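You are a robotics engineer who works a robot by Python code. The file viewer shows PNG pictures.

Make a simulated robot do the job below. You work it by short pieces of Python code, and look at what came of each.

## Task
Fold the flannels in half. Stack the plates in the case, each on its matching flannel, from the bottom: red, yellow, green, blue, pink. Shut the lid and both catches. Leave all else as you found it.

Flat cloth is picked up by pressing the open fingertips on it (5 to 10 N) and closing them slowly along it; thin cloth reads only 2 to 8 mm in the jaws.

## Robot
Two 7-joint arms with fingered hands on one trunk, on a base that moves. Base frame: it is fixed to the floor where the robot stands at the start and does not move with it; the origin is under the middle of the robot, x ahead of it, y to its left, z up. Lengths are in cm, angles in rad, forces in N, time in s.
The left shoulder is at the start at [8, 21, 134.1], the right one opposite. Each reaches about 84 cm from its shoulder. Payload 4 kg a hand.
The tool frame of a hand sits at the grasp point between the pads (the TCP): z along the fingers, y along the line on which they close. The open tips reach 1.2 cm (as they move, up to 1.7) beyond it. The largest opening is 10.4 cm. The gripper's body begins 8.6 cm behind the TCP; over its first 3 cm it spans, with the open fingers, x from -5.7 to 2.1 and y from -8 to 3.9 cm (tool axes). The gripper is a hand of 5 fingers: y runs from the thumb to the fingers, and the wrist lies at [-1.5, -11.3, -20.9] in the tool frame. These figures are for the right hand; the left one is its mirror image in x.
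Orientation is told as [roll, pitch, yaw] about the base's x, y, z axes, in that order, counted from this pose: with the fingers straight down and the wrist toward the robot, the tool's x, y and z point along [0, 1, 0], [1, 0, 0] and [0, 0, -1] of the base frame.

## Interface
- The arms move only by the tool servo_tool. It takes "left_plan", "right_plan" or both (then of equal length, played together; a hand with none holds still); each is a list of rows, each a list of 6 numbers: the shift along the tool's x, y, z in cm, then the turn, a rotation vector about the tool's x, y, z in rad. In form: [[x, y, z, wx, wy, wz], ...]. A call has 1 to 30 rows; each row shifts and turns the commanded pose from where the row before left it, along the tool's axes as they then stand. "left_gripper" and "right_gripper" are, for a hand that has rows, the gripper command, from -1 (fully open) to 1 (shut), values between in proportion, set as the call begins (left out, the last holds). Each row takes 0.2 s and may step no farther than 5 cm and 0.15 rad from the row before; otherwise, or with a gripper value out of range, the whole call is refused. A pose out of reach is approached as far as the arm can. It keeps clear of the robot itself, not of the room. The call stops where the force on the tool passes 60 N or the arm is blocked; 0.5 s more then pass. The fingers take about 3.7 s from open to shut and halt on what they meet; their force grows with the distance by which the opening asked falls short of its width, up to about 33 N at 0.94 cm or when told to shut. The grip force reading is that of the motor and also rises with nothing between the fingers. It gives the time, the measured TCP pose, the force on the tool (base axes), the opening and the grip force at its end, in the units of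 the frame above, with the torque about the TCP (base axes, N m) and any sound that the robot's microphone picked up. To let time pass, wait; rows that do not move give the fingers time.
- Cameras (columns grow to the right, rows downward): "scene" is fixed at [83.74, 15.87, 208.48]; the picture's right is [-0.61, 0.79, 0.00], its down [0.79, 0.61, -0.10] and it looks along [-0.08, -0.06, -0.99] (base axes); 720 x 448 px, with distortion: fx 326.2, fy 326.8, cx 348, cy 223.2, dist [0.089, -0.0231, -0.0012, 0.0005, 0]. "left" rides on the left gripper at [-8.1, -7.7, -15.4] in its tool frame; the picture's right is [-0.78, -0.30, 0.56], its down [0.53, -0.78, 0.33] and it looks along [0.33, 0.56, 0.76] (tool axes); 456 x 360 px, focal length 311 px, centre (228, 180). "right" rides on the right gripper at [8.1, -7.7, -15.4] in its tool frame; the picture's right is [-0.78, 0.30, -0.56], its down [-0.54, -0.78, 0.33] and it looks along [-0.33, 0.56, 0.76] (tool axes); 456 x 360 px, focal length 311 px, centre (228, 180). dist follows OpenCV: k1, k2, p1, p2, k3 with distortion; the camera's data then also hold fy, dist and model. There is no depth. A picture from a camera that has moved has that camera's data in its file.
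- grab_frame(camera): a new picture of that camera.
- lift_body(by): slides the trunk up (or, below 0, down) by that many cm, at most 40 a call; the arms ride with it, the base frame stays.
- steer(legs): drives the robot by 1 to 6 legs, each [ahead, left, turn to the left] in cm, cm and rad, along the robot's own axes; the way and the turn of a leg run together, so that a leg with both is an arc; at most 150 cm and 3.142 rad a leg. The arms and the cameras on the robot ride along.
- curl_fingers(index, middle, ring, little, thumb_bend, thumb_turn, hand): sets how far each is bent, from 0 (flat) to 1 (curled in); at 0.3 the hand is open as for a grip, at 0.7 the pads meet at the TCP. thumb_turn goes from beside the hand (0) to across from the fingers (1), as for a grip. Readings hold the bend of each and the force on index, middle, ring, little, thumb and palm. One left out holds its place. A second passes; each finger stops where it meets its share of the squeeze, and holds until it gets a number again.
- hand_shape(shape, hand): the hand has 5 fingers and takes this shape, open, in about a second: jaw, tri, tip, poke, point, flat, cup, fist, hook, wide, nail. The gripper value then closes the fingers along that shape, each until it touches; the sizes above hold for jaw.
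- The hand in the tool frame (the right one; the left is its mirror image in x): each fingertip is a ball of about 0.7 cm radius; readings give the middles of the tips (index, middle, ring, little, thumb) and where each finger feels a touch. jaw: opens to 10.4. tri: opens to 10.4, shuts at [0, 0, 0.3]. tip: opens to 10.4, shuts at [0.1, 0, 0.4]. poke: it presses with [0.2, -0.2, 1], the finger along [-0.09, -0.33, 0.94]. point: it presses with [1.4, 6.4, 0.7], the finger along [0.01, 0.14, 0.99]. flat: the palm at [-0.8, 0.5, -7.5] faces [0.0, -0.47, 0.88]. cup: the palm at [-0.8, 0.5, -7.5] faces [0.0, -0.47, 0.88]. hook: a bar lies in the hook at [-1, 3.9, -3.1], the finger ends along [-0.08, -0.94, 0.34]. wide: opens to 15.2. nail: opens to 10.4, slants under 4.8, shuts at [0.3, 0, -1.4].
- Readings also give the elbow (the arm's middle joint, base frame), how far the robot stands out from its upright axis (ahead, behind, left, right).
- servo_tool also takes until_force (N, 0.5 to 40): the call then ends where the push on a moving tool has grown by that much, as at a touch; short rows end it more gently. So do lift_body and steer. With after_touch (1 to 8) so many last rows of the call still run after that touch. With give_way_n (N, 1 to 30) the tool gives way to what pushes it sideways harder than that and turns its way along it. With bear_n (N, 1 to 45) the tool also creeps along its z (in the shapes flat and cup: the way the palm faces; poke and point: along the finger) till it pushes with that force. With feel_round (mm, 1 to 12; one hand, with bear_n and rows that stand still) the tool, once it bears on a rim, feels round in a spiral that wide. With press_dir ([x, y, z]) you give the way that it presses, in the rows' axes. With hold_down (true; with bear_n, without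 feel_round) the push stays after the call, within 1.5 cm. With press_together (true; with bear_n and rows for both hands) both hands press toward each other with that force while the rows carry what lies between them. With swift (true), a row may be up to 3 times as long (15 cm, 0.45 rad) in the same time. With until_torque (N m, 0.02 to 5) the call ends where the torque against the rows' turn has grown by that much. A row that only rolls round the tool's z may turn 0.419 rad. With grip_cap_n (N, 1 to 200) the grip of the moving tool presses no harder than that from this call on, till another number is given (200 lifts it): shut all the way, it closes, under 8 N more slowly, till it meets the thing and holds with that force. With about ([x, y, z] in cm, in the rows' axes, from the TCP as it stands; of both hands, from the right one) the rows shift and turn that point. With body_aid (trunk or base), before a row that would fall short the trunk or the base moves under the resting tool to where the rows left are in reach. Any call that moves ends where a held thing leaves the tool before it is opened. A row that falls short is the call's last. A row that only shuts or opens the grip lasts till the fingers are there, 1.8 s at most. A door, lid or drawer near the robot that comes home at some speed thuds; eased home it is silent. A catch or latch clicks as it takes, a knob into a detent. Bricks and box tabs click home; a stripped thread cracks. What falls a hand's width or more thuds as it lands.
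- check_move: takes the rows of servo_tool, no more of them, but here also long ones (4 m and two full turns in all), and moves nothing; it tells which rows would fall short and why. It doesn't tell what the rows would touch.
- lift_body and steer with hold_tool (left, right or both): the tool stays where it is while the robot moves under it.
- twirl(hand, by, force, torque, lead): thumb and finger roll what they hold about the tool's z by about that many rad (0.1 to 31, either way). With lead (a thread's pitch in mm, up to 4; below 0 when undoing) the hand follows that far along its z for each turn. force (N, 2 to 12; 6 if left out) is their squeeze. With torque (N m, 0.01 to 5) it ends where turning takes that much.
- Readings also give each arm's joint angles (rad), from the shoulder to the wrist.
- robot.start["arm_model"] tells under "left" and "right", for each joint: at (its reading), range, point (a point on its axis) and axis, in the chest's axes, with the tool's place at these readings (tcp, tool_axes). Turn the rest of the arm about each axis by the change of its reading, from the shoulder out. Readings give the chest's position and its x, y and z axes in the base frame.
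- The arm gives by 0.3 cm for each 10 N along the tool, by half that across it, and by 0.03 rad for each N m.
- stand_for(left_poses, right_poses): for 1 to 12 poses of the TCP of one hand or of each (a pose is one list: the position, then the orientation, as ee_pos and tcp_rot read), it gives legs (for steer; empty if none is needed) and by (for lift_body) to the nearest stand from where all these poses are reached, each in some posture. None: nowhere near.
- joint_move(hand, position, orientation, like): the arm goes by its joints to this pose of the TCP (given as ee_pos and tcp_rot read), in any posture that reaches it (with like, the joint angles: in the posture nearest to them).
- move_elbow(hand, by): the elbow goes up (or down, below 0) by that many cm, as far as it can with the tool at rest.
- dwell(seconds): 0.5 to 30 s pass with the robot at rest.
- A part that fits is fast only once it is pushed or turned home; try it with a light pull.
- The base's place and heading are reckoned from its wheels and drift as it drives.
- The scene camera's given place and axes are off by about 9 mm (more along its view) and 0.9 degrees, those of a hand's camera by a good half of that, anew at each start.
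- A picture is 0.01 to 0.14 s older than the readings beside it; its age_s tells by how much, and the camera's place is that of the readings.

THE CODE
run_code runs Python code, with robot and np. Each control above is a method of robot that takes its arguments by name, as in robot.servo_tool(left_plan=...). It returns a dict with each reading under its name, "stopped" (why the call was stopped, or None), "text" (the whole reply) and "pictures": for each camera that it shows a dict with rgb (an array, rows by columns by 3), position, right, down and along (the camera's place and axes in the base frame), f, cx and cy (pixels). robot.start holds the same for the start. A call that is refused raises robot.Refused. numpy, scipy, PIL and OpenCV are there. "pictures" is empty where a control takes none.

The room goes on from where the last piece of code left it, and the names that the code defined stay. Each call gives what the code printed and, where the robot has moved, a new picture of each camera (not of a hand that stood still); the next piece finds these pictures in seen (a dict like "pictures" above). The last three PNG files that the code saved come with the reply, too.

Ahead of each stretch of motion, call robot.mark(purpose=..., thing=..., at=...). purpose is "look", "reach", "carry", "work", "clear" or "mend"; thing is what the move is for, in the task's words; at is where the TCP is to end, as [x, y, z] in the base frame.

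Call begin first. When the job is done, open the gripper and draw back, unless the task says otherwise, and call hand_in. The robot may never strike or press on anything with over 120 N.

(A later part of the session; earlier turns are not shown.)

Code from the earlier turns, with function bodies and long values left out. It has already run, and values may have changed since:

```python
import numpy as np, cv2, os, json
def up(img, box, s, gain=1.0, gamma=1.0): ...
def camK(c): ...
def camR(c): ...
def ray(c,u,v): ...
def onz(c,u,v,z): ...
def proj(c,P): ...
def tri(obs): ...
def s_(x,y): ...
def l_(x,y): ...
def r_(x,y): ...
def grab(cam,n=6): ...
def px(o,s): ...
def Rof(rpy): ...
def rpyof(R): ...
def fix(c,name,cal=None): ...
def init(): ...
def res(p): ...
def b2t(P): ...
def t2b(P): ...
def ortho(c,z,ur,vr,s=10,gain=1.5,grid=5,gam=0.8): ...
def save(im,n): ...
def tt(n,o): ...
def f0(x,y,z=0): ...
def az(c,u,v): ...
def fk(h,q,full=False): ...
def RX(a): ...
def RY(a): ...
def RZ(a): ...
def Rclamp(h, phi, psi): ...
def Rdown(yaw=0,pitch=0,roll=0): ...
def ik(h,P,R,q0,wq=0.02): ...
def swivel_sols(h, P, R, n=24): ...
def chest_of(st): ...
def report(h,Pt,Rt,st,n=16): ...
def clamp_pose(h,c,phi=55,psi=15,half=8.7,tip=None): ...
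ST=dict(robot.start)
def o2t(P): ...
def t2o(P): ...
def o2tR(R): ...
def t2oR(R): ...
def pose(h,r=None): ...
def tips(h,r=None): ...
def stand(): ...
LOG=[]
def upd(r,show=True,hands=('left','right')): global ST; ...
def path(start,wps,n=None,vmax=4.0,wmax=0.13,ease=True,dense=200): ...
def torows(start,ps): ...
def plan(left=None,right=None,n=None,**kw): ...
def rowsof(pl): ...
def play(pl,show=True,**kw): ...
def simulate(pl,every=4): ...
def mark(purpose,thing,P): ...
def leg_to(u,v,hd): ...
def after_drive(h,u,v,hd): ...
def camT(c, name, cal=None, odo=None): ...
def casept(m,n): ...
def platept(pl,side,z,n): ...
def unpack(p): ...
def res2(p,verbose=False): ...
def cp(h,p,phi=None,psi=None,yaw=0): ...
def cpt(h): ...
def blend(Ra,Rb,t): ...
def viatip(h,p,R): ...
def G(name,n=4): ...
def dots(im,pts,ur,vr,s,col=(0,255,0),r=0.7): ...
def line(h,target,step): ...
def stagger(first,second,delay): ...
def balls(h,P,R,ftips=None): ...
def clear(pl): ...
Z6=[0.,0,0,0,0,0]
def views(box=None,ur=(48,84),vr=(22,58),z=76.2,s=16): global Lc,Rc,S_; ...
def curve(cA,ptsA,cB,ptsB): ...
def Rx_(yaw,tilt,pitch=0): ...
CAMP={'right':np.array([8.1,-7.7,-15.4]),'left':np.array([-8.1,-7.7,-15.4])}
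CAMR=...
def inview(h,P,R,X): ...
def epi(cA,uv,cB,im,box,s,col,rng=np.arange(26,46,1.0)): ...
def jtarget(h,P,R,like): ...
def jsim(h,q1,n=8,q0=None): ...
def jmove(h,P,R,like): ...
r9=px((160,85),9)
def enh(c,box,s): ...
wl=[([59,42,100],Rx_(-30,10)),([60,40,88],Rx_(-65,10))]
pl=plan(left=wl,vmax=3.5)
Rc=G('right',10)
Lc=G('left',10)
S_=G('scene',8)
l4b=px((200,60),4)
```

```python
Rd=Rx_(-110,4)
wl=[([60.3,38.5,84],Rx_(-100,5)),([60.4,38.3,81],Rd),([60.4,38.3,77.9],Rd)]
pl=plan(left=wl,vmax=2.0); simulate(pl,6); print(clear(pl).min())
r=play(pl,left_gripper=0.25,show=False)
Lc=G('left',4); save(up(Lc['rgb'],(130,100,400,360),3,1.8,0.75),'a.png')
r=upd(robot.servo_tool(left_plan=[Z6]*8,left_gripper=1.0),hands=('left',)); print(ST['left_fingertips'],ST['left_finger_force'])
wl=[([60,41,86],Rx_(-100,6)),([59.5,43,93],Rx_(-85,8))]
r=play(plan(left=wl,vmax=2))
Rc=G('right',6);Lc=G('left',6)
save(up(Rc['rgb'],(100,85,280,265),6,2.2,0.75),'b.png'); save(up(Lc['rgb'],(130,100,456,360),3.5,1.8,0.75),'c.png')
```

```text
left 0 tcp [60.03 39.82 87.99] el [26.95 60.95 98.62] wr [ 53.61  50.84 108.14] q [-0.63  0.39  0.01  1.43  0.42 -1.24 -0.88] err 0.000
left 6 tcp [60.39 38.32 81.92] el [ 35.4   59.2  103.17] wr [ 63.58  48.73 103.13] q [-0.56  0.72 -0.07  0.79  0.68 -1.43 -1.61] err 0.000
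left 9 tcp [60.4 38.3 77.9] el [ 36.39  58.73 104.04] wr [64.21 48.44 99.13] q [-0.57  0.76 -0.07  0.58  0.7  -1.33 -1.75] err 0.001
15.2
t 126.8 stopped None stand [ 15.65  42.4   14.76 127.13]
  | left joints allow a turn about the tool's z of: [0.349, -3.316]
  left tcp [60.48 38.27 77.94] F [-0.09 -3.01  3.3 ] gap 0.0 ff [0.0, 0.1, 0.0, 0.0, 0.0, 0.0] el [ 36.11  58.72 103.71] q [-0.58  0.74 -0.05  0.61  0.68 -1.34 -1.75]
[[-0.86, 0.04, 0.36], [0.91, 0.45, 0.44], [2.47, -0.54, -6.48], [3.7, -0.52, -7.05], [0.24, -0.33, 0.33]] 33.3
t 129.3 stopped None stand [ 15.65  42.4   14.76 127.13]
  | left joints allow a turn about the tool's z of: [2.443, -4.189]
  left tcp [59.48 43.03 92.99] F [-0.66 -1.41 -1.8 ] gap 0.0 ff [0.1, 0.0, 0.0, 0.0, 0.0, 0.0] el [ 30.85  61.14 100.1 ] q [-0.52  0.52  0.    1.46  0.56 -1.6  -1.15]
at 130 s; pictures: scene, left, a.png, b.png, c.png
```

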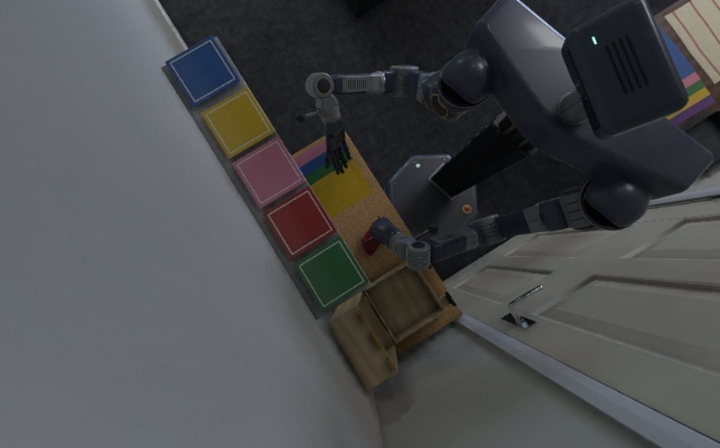

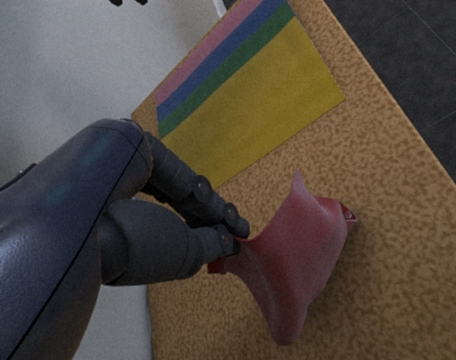

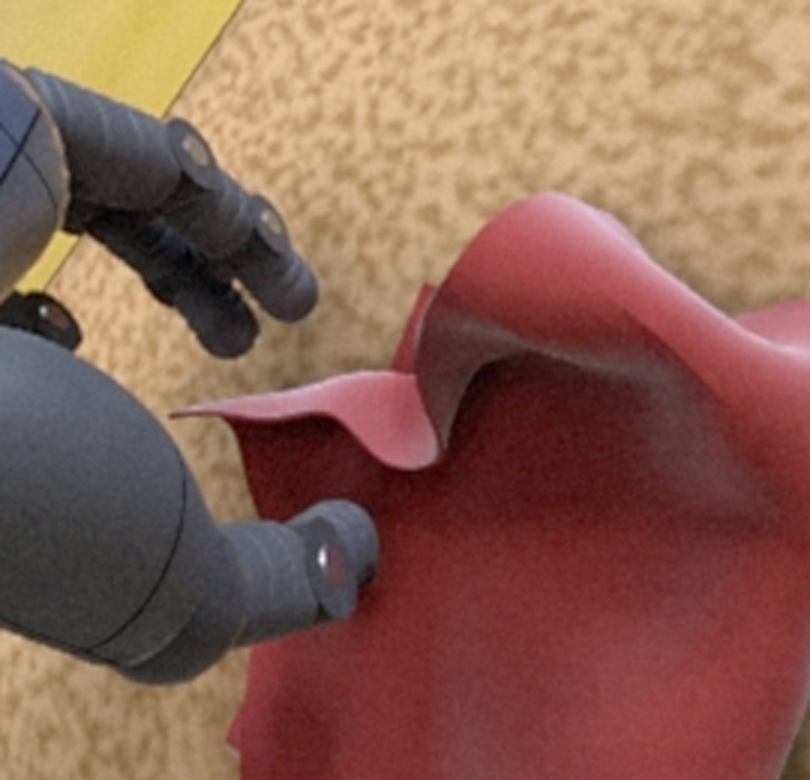

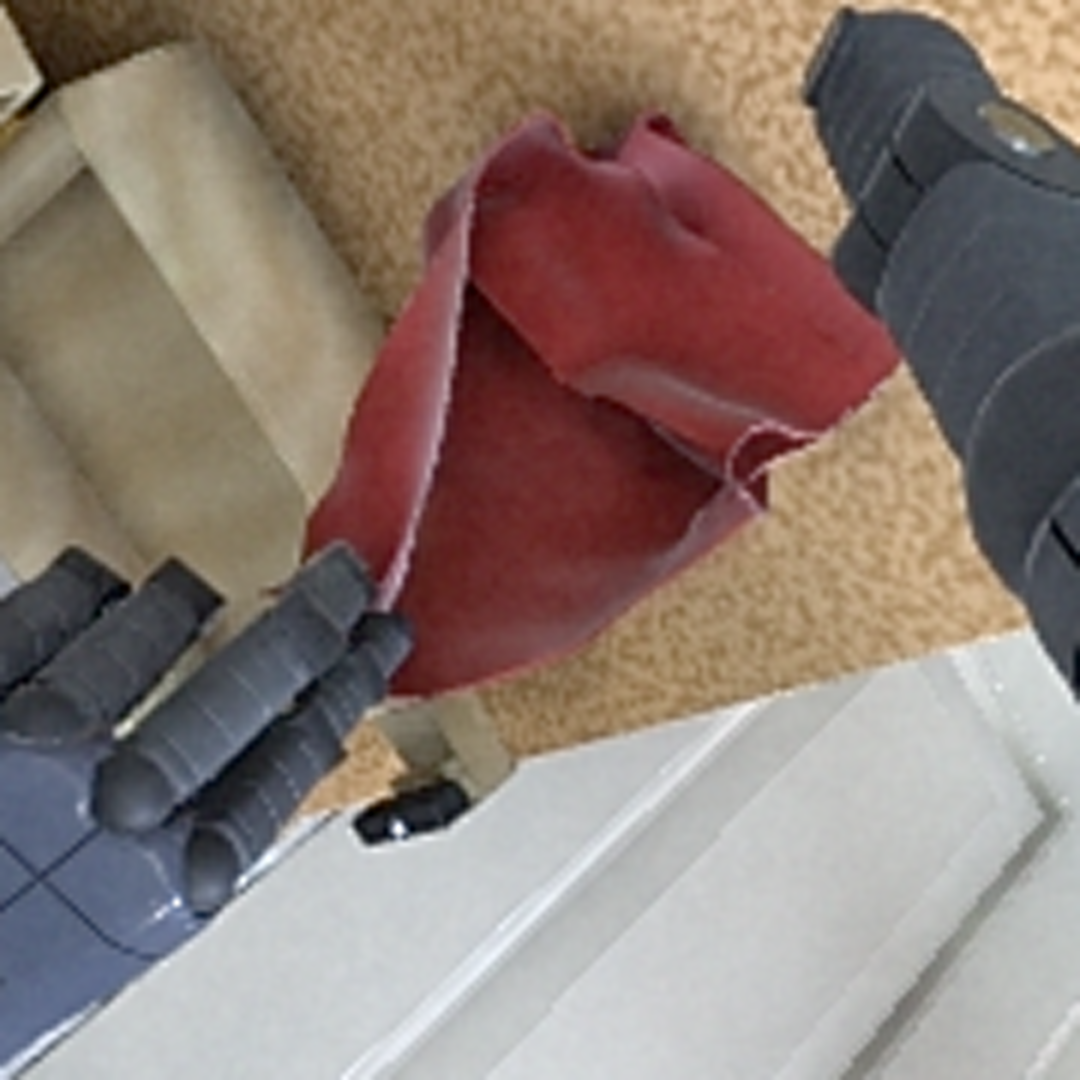

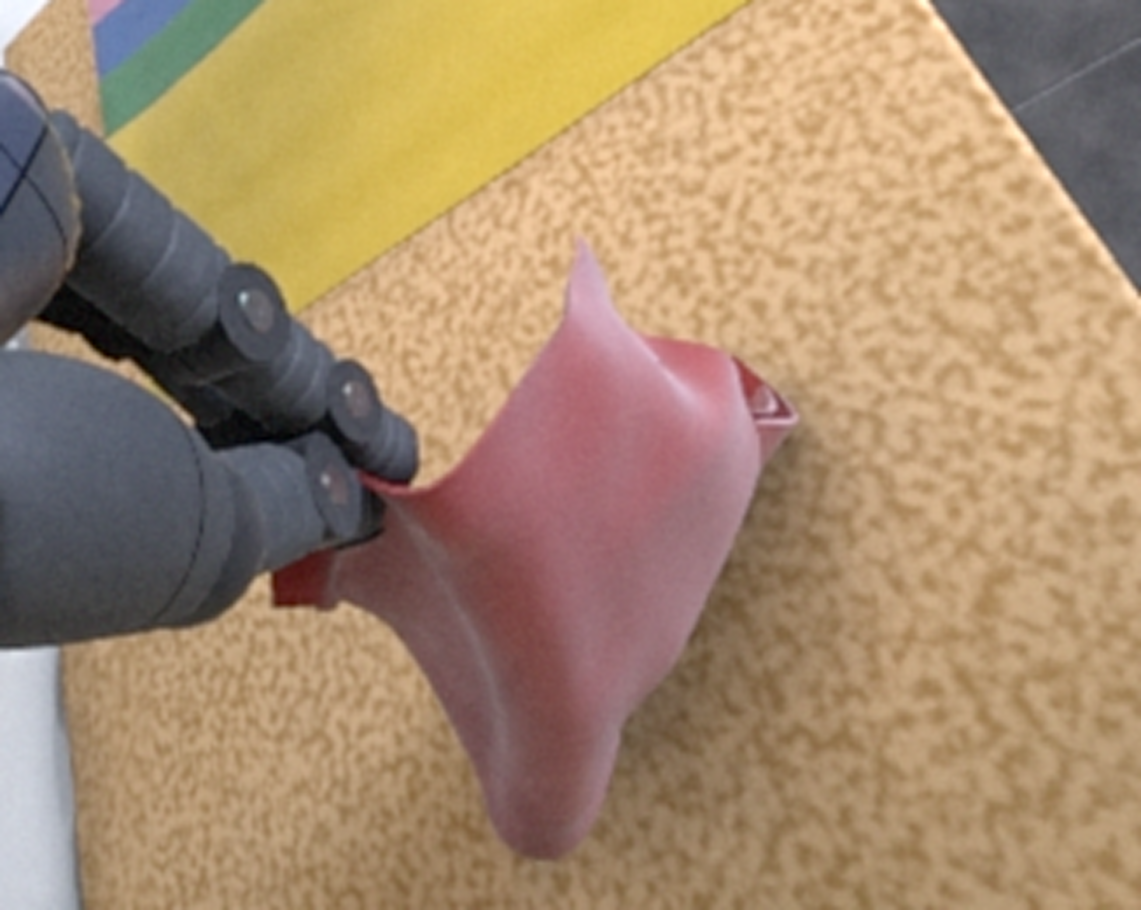

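```python
wl=[([59,43,103],Rx_(-82,14)),([59,42,113],Rx_(-80,24))]
pl=plan(left=wl,vmax=2.2); simulate(pl,6)
r=play(pl)
Rc=G('right',8);Lc=G('left',6)
save(up(Rc['rgb'],(0,100,280,340),4.5,2.2,0.75),'a.png'); save(up(Lc['rgb'],(130,100,456,360),3.5,1.8,0.75),'b.png'); save(up(G('scene',8)['rgb'],(335,185,455,295),8,2.2,0.75),'c.png')
```

```text
left 0 tcp [59.43 43.03 93.68] el [ 31.07  61.04 100.31] wr [ 56.75  54.41 114.46] q [-0.52  0.53  0.    1.46  0.56 -1.6  -1.14] err 0.000
left 6 tcp [ 59.    42.94 104.99] el [ 34.22  59.9  102.27] wr [ 53.07  54.39 125.04] q [-0.54  0.66 -0.01  1.7   0.53 -1.78 -0.97] err 0.000
left 11 tcp [ 59.  42. 113.] el [ 37.44  58.4  105.06] wr [ 50.03  53.43 131.91] q [-0.57  0.81 -0.03  1.8   0.48 -1.86 -0.88] err 0.000
t 132.7 stopped None stand [ 15.65  42.4   14.76 127.07]
  | left joints allow a turn about the tool's z of: [2.967, -4.014]
  left tcp [ 59.    42.   112.99] F [ 2.73 -2.    1.5 ] gap 0.0 ff [0.0, 0.1, 0.0, 0.0, 0.0, 0.0] el [ 37.52  58.39 104.9 ] q [-0.57  0.81 -0.03  1.81  0.49 -1.87 -0.88]
at 138 s; pictures: scene, left, a.png, b.png, c.png
```

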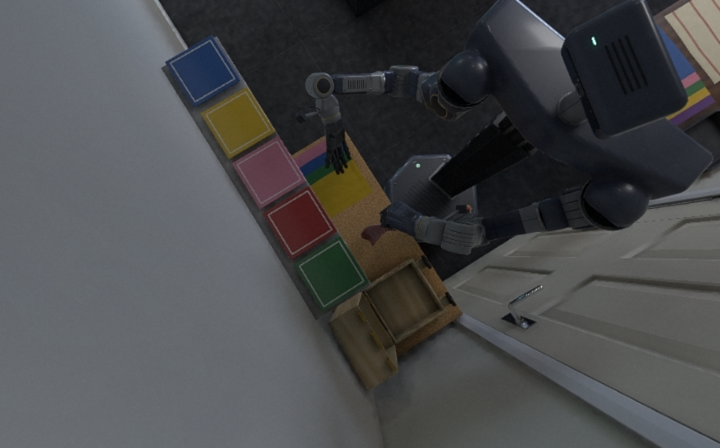

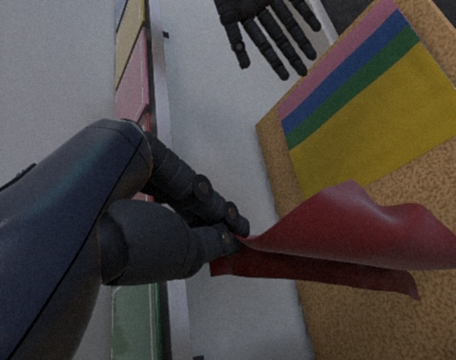

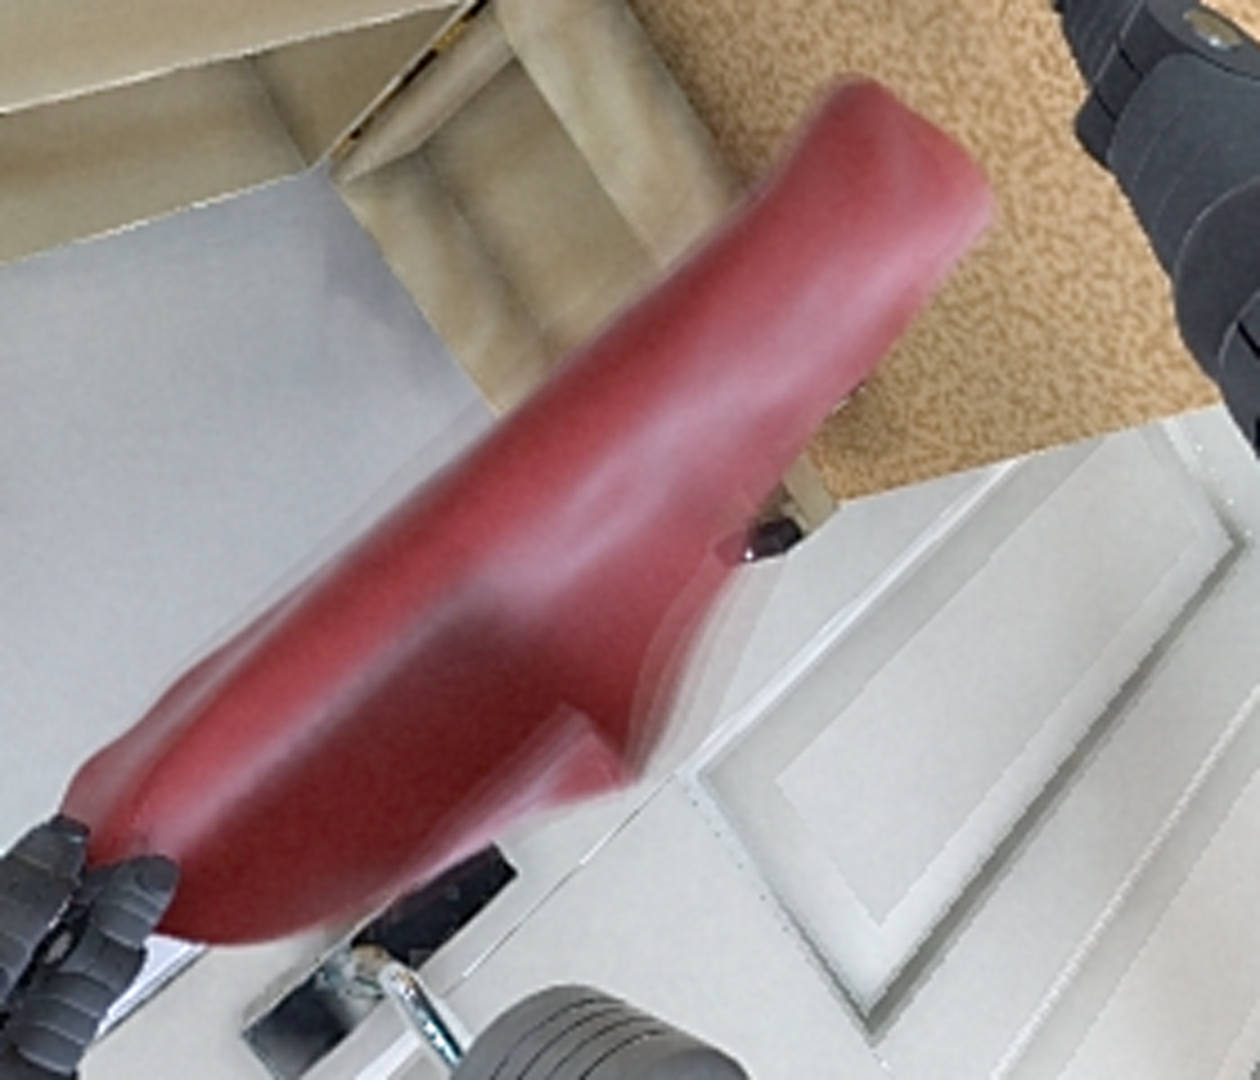

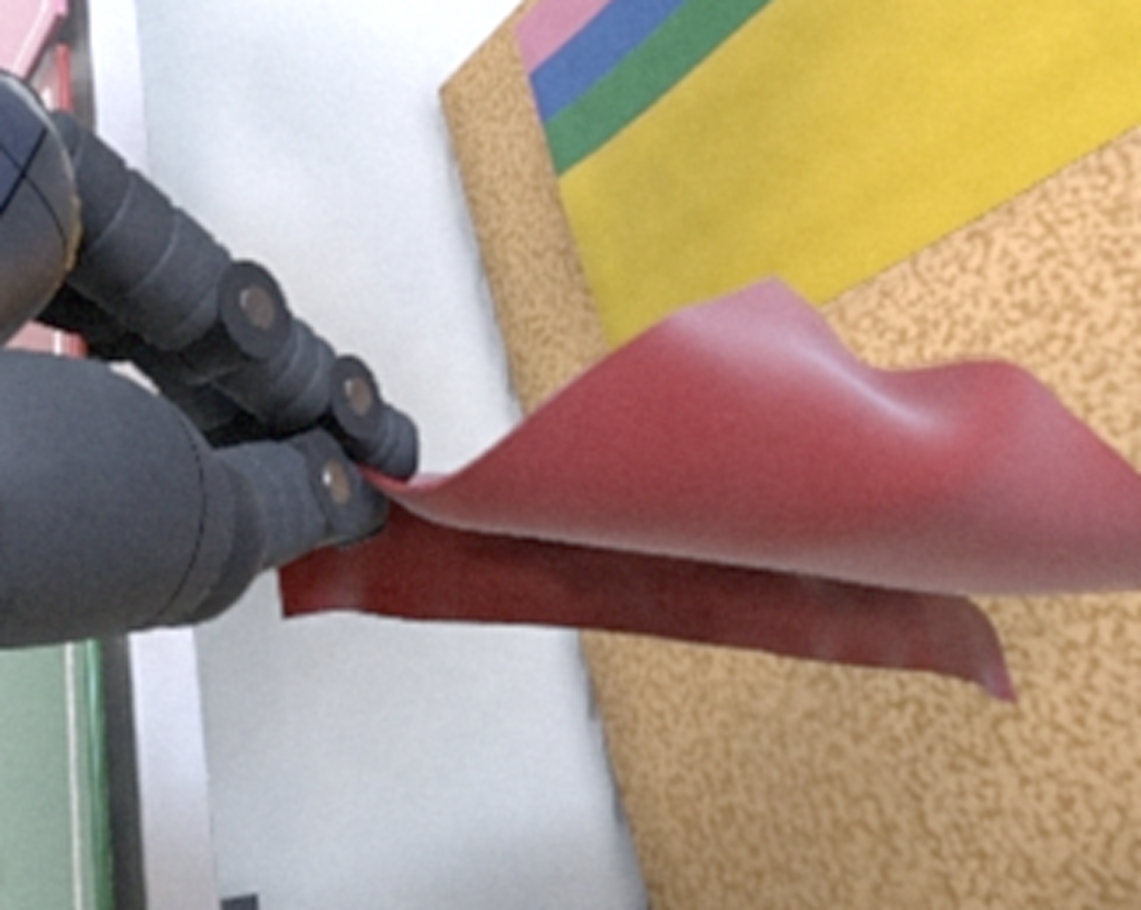

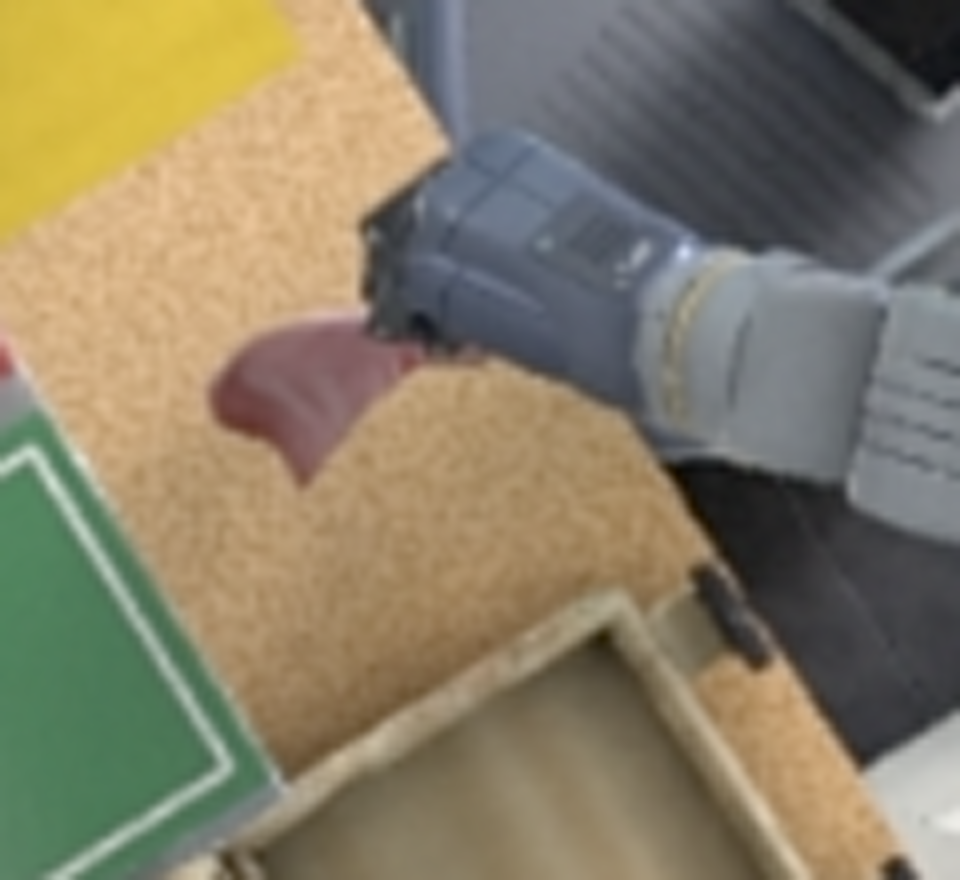

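```python
Rc=G('right',6);Lc=G('left',4);S_=G('scene',4); print(Rc['sd'],Lc['sd'])
save(up(Rc['rgb'],(0,100,280,340),4.5,2.2,0.75),'a.png'); save(up(Lc['rgb'],(130,100,456,360),3.5,1.8,0.75),'b.png'); save(ortho(S_,90,(46,74),(28,56),30,2.2,grid=2),'c.png')
r45=px((0,100),4.5); l35=px((130,100),3.5)
for n,a,b in [('upR',(775,278),(570,708))]:
    P,e=tri([(Lc,*l35(*a)),(Rc,*r45(*b))]); print(n,b2t(P),e)
P,e=tri([(Lc,*l35(1016,701)),(S_,*px((335,185),8)(303,487))]); print('lowL',b2t(P),e,proj(Rc,P)*4.5-[0,450])
```

```text
3.558948040008545 4.055146217346191
upR [ 55.52  38.68 103.61] [array([-3. ,  2.5]), array([2.3, 1.1])]
lowL [64.03 46.01 84.15] [array([-0.9, -2.9]), array([0.4, 0.7])] [[769.48 182.23]]
at 138 s; pictures: a.png, b.png, c.png
```

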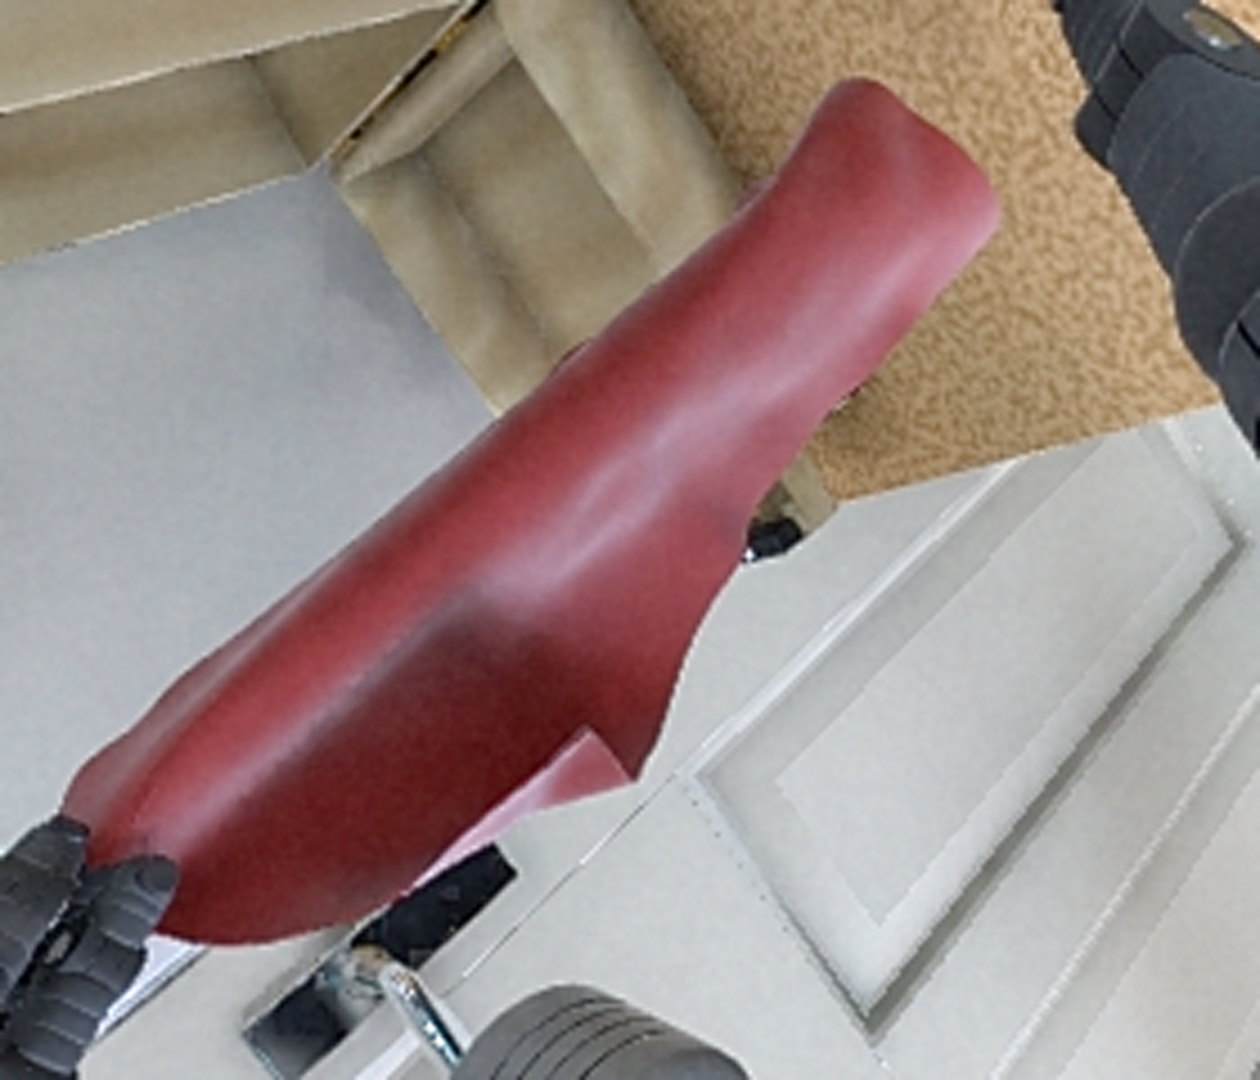

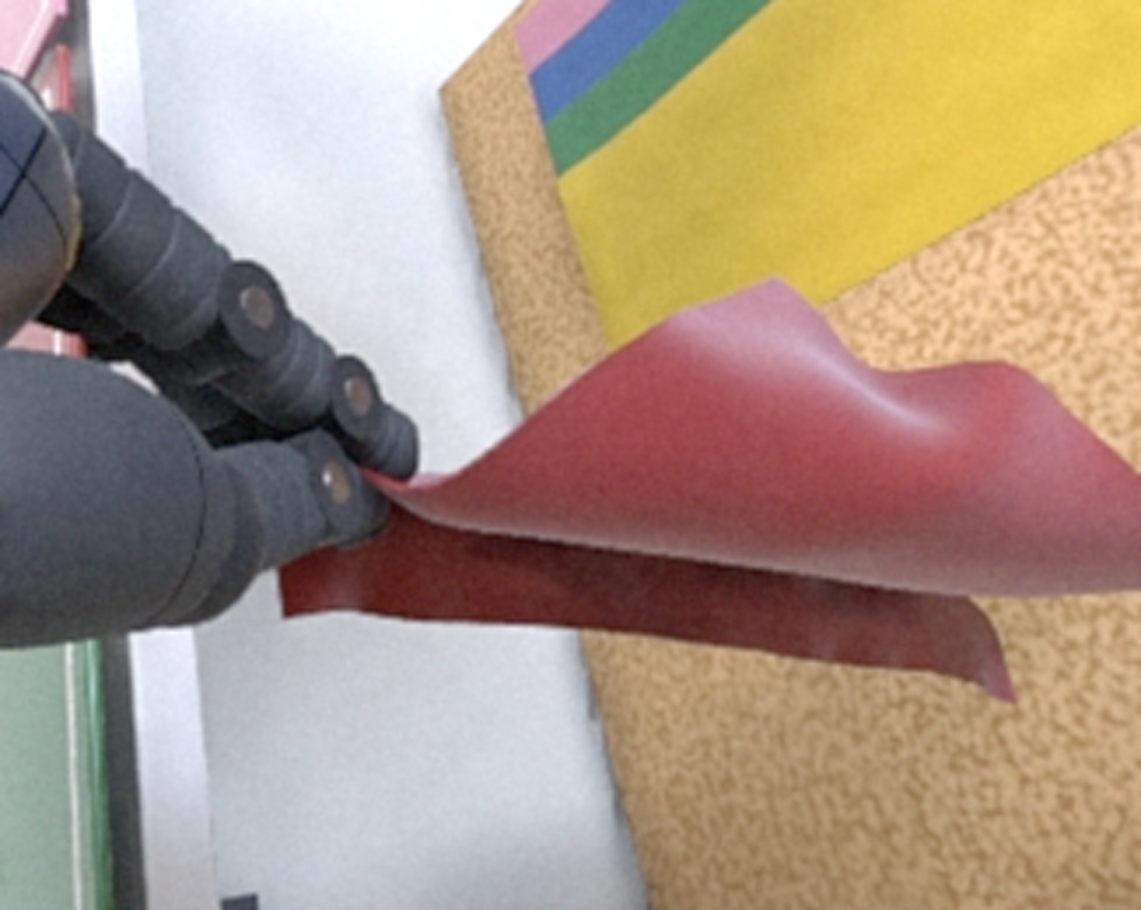

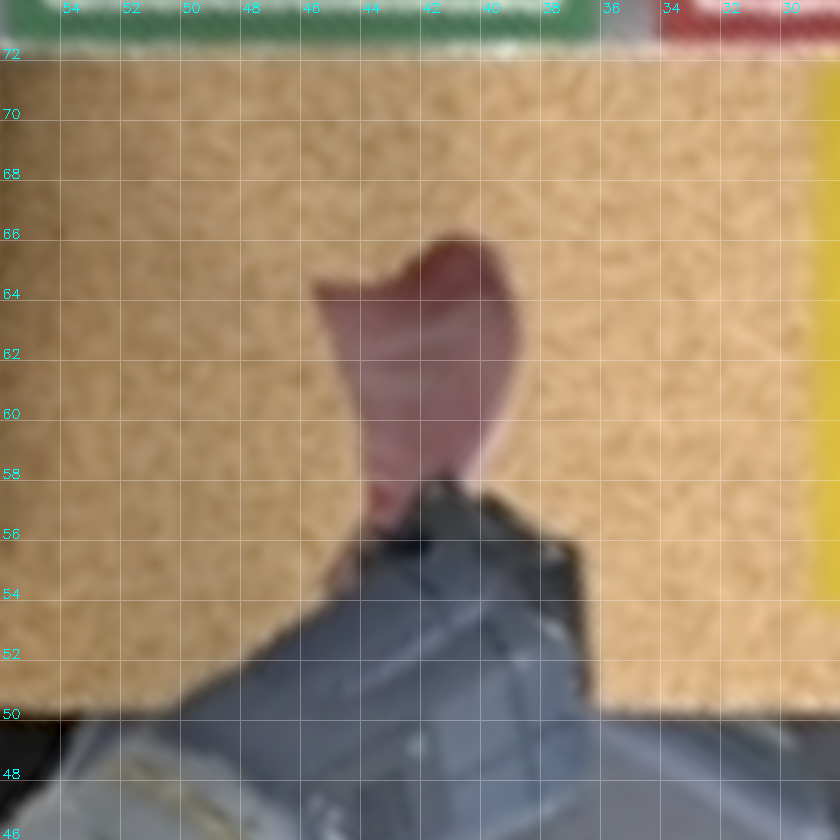

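```python
wl=[([55,39,113],Rx_(-30,22)),([51.5,36.5,112],Rdown(25,18))]
pl=plan(left=wl,vmax=2.0,wmax=0.11); simulate(pl,6); print(clear(pl).min())
r=play(pl)
r=upd(robot.dwell(seconds=1.5),show=False)
Rc=G('right',3);Lc=G('left',3);S_=G('scene',3); print(Rc['sd'],Lc['sd'])
save(up(Rc['rgb'],(0,100,330,360),4,2.2,0.75),'a.png'); save(up(Lc['rgb'],(130,100,456,360),3.5,1.8,0.75),'b.png'); save(ortho(S_,84,(40,68),(22,50),30,2.2,grid=2),'c.png')
```

```text
left 0 tcp [ 58.81  41.86 112.99] el [ 37.16  58.26 104.78] wr [ 49.56  53.34 131.72] q [-0.58  0.8  -0.03  1.82  0.46 -1.85 -0.85] err 0.000
left 6 tcp [ 55.97  39.72 113.  ] el [ 32.36  56.42 101.94] wr [ 41.25  48.53 129.56] q [-0.78  0.65 -0.09  2.03 -0.03 -1.71 -0.24] err 0.000
left 12 tcp [ 53.4   37.84 112.77] el [ 30.35  52.82 102.28] wr [ 35.64  39.3  128.61] q [-1.04  0.66 -0.22  1.93 -0.67 -1.84  0.41] err 0.000
left 18 tcp [ 51.5  36.5 112. ] el [ 27.29  46.97 104.47] wr [ 35.23  30.56 128.38] q [-1.34  0.79 -0.02  1.64 -1.1  -2.01  0.81] err 0.001
20.2
t 138.8 stopped stopped in row 4 (left hand): the force on the tool passed its limit at 60 N (the readings are from after the stop); the commanded pose is now the measured one stand [ 15.65  42.4   14.76 127.07]
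  | left joints allow a turn about the tool's z of: [2.967, -3.665]
  | stops so far: 1, the hardest at 60 N
  | stopped in row 4 (left hand): the force on the tool passed its limit at 60 N (the readings are from after the stop); the commanded pose is now the measured one
  left tcp [ 58.26  41.52 113.09] F [ 3.27 -2.02  0.3 ] gap 0.0 ff [0.1, 0.0, 0.1, 0.1, 0.1, 0.1] el [ 36.49  58.01 104.2 ] q [-0.6   0.77 -0.04  1.88  0.4  -1.83 -0.75]
2.5427465438842773 7.024548053741455
at 144 s; hardest force stop 60 N; pictures: scene, left, a.png, b.png, c.png
```

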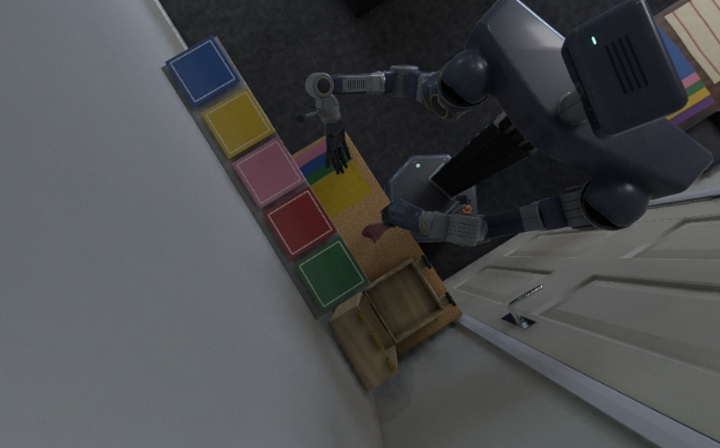

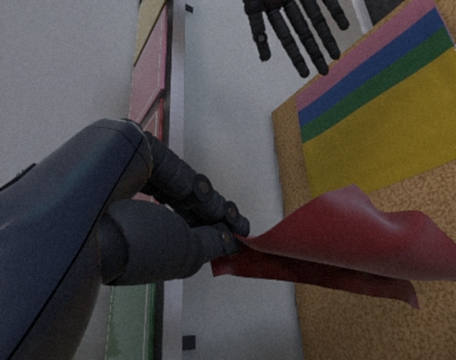

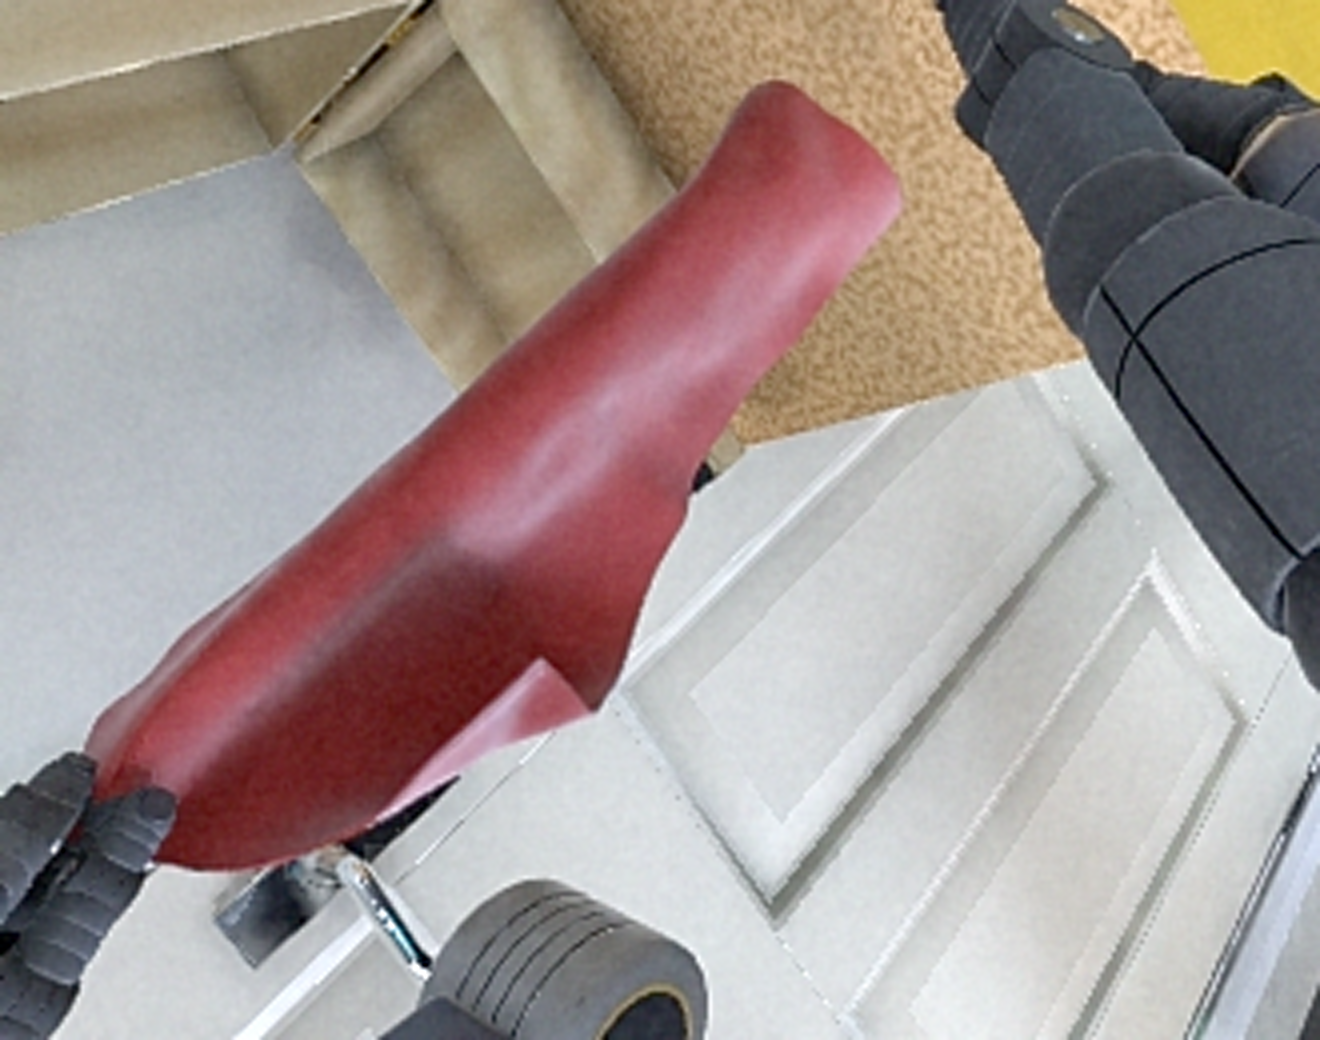

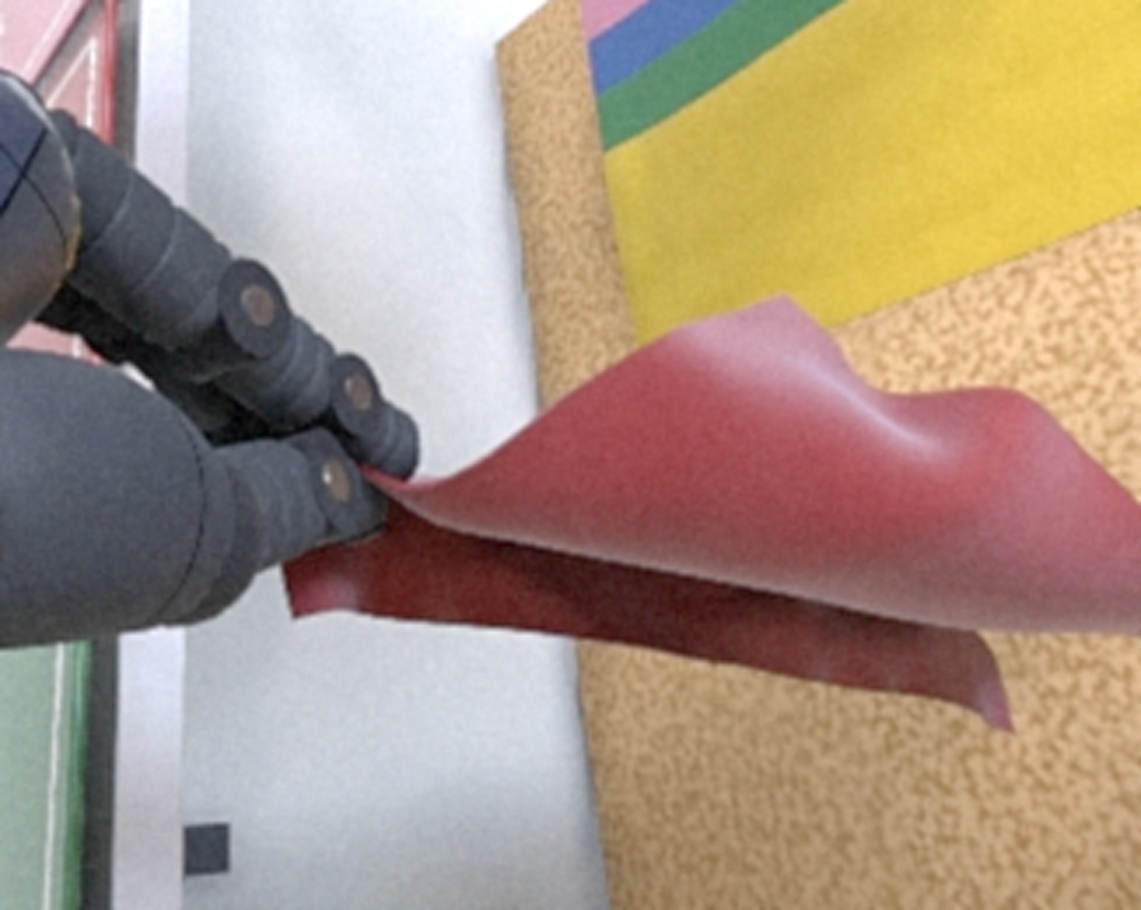

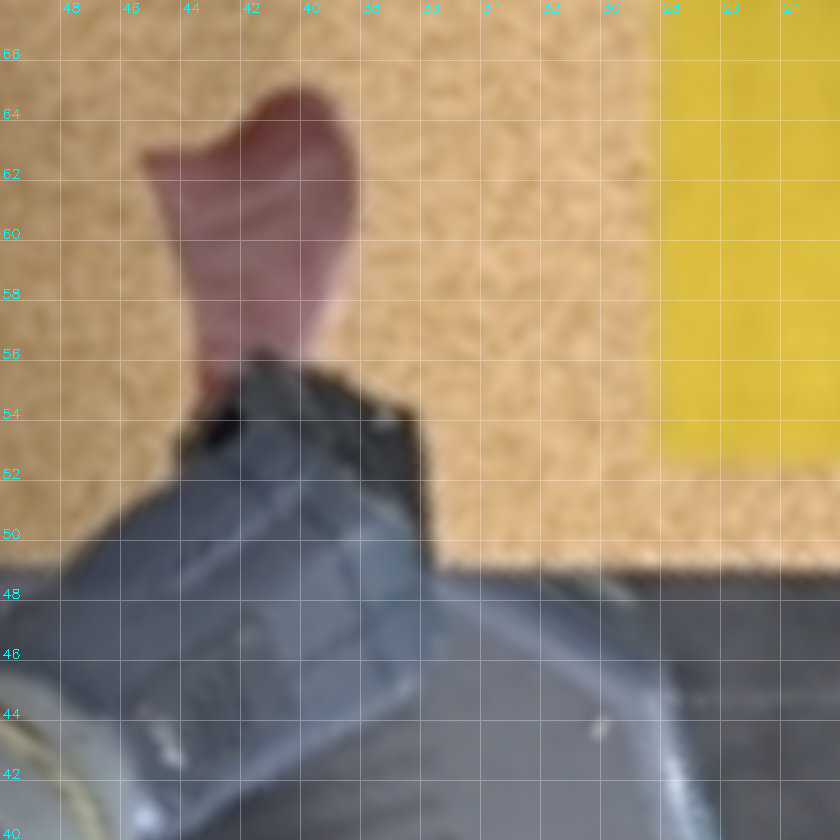

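```python
def camgap(h,q):
    P,R,pts,ax=fk(h,q,True); c=P+R@(CAMP[h]-1.4*CAMR[h][:,2]); w=pts[5]; d=pts[4]-w; d/=np.linalg.norm(d)
    s=(c-w)@d; v=c-w-s*d; return s,np.linalg.norm(v),v@ax[5],v@np.cross(ax[5],d)
for r_ in LOG:
    if 'left_joint angles' in r_:
        q=np.array(r_['left_joint angles'])
        if q[5]<-1.45: print(r_['time'],q[4:],np.array(camgap('left',q)))
C=o2tR(np.array(ST['chest axes']).T); c=o2t(ST['chest position']); q=np.array([-0.57,0.81,-0.03,1.81,0.49,-1.87,-0.88])
for P,R in pl['left'][:8]:
    q,e=ik('left',C.T@(P-c),C.T@R,q); print(q[4:],np.array(camgap('left',q)))
print(LOG[-2]['text'])
```

```text
3.3 [-0.87 -1.71 -0.54] [6.2  9.52 8.4  4.48]
4.2 [-0.87 -1.71 -0.54] [6.2  9.52 8.4  4.48]
5.6 [-0.88 -1.71 -0.55] [6.21 9.51 8.39 4.48]
7.3 [-0.88 -1.71 -0.55] [6.21 9.52 8.39 4.49]
37.4 [-0.4  -1.48  0.42] [-4.24 10.54  9.33  4.9 ]
63.5 [-0.42 -1.88  0.25] [-0.38 11.36  9.85  5.66]
90.7 [ 0.35 -1.52 -1.07] [8.74 7.26 4.45 5.73]
93.9 [ 0.35 -1.52 -1.07] [8.74 7.26 4.45 5.73]
118.4 [-0.58 -1.78  0.35] [-1.89 11.2   9.59  5.79]
129.3 [ 0.56 -1.6  -1.15] [9.46 6.29 3.77 5.03]
132.7 [ 0.49 -1.87 -0.88] [9.21 6.66 6.09 2.69]
138.8 [ 0.4  -1.83 -0.75] [8.27 7.79 7.09 3.24]
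140.6 [ 0.4  -1.83 -0.75] [8.27 7.79 7.09 3.24]
[ 0.46 -1.85 -0.85] [8.97 6.97 6.33 2.93]
[ 0.41 -1.82 -0.78] [8.42 7.63 6.9  3.27]
[ 0.34 -1.79 -0.68] [7.6  8.45 7.6  3.69]
[ 0.26 -1.77 -0.57] [6.68 9.19 8.25 4.06]
[ 0.17 -1.74 -0.46] [5.68 9.84 8.81 4.37]
[ 0.07 -1.72 -0.35] [ 4.62 10.38  9.29  4.63]
[-0.03 -1.71 -0.24] [ 3.51 10.81  9.66  4.83]
[-0.13 -1.71 -0.13] [ 2.39 11.11  9.92  5.  ]
time: 138.8
left_ee_pos: [68.59, 18.48, 113.09]
left_tcp_rot: [0.394, -0.121, -1.644]
left_wrist_force: [2.4, -3.0, 0.3]
left_ft_torque: [0.62, 0.22, -0.06]
left_finger_gap: 0.0
left_finger_force: 33.0
left_shape: tri
left_bend: [0.7, 0.71, 1.0, 1.0, 0.7, 1.0]
left_finger forces: [0.1, 0.0, 0.1, 0.1, 0.1, 0.1]
left_fingertips: [[-1.01, 0.12, 0.38], [0.88, 0.22, 0.3], [2.47, -0.54, -6.48], [3.7, -0.52, -7.05], [0.04, -0.14, 0.21]]
left_joint angles: [-0.604, 0.77, -0.035, 1.88, 0.401, -1.834, -0.75]
left_elbow: [53.9, 41.5, 104.2]
right_ee_pos: [59.78, -2.16, 105.23]
right_tcp_rot: [1.489, 1.169, -0.269]
right_wrist_force: [1.4, 1.2, -0.4]
right_ft_torque: [-0.2, -0.2, 0.23]
right_finger_gap: 4.01
right_finger_force: 0.1
right_shape: fingers
right_bend: [0.07, 0.08, 0.1, 0.09, 0.73, 0.06]
right_finger forces: [0.0, 0.0, 0.0, 0.0, 0.0, 0.1]
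right_fingertips: [[0.99, 8.7, -1.32], [-1.06, 9.48, -1.04], [-3.04, 8.68, -1.33], [-5.19, 6.97, -2.89], [4.21, 5.65, -4.71]]
right_joint angles: [1.784, 0.702, -1.065, 1.635, 1.674, -1.925, 1.283]
right_elbow: [27.7, -5.1, 103.5]
left joints allow a turn about the tool's z of: [2.967, -3.665]
trunk travel left (down, up): [-64.6, 19.4]
robot x, y, heading: [28.94, 34.1, -0.097]
stands out: [44.0, 27.0, 30.0, 58.0]
chest position: [29.21, 33.6, 127.07]
chest axes: [[0.9955, -0.0944, -0.0019], [0.0944, 0.9955, 0.0016], [0.0017, -0.0018, 1.0]]
stops so far: 1, the hardest at 60 N
stopped in row 4 (left hand): the force on the tool passed its limit at 60 N (the readings are from after the stop); the commanded pose is now the measured one
at 144 s; pictures: none, as the robot has not moved
```

```python
wl=[([55.5,39.5,112],Rx_(-30,28)),([52,36.5,110.5],Rdown(22,30))]
pl=plan(left=wl,vmax=2.0,wmax=0.10); simulate(pl,5); print(clear(pl).min())
r=play(pl)
r=upd(robot.dwell(seconds=1.0),show=False)
Rc=G('right',2);Lc=G('left',2);S_=G('scene',2); print(Rc['sd'],Lc['sd'])
save(up(Rc['rgb'],(0,100,330,360),4,2.2,0.75),'a.png'); save(up(Lc['rgb'],(130,100,456,360),3.5,1.8,0.75),'b.png'); save(ortho(S_,84,(40,68),(22,50),30,2.2,grid=2),'c.png')
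```

```text
left 0 tcp [ 58.12  41.44 113.06] el [ 36.05  57.93 103.97] wr [ 47.56  52.69 131.24] q [-0.61  0.76 -0.03  1.88  0.38 -1.81 -0.73] err 0.000
left 5 tcp [ 56.49  40.27 112.41] el [ 30.92  57.6  100.83] wr [ 40.98  49.51 127.98] q [-0.76  0.57 -0.09  2.06 -0.01 -1.61 -0.31] err 0.000
left 10 tcp [ 54.7   38.85 111.66] el [27.48 56.66 99.65] wr [ 35.48  42.94 125.17] q [-0.98  0.49 -0.2   2.05 -0.59 -1.57  0.24] err 0.000
left 15 tcp [ 52.82  37.24 110.86] el [ 27.35  53.18 100.84] wr [ 32.79  34.07 123.4 ] q [-1.17  0.57 -0.26  1.81 -1.03 -1.8   0.75] err 0.000
left 18 tcp [ 52.   36.5 110.5] el [ 27.59  51.16 101.89] wr [ 32.63  30.29 122.94] q [-1.24  0.64 -0.26  1.67 -1.13 -1.92  0.93] err 0.001
18.8
t 145.2 stopped stopped in row 3 (left hand): the force on the tool passed its limit at 64 N (the readings are from after the stop); the commanded pose is now the measured one stand [ 15.65  42.4   14.76 127.07]
  | left joints allow a turn about the tool's z of: [2.967, -3.665]
  | stops so far: 2, the hardest at 64 N
  | stopped in row 3 (left hand): the force on the tool passed its limit at 64 N (the readings are from after the stop); the commanded pose is now the measured one
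  left tcp [ 58.11  41.47 113.  ] F [ 1.73 -2.46  0.9 ] gap 0.0 ff [0.0, 0.0, 0.1, 0.0, 0.1, 0.0] el [ 36.17  58.   103.9 ] q [-0.61  0.76 -0.04  1.89  0.39 -1.82 -0.73]
1.164437174797058 1.4294052124023438
at 146 s; hardest force stop 64 N; pictures: scene, a.png, b.png, c.png
```

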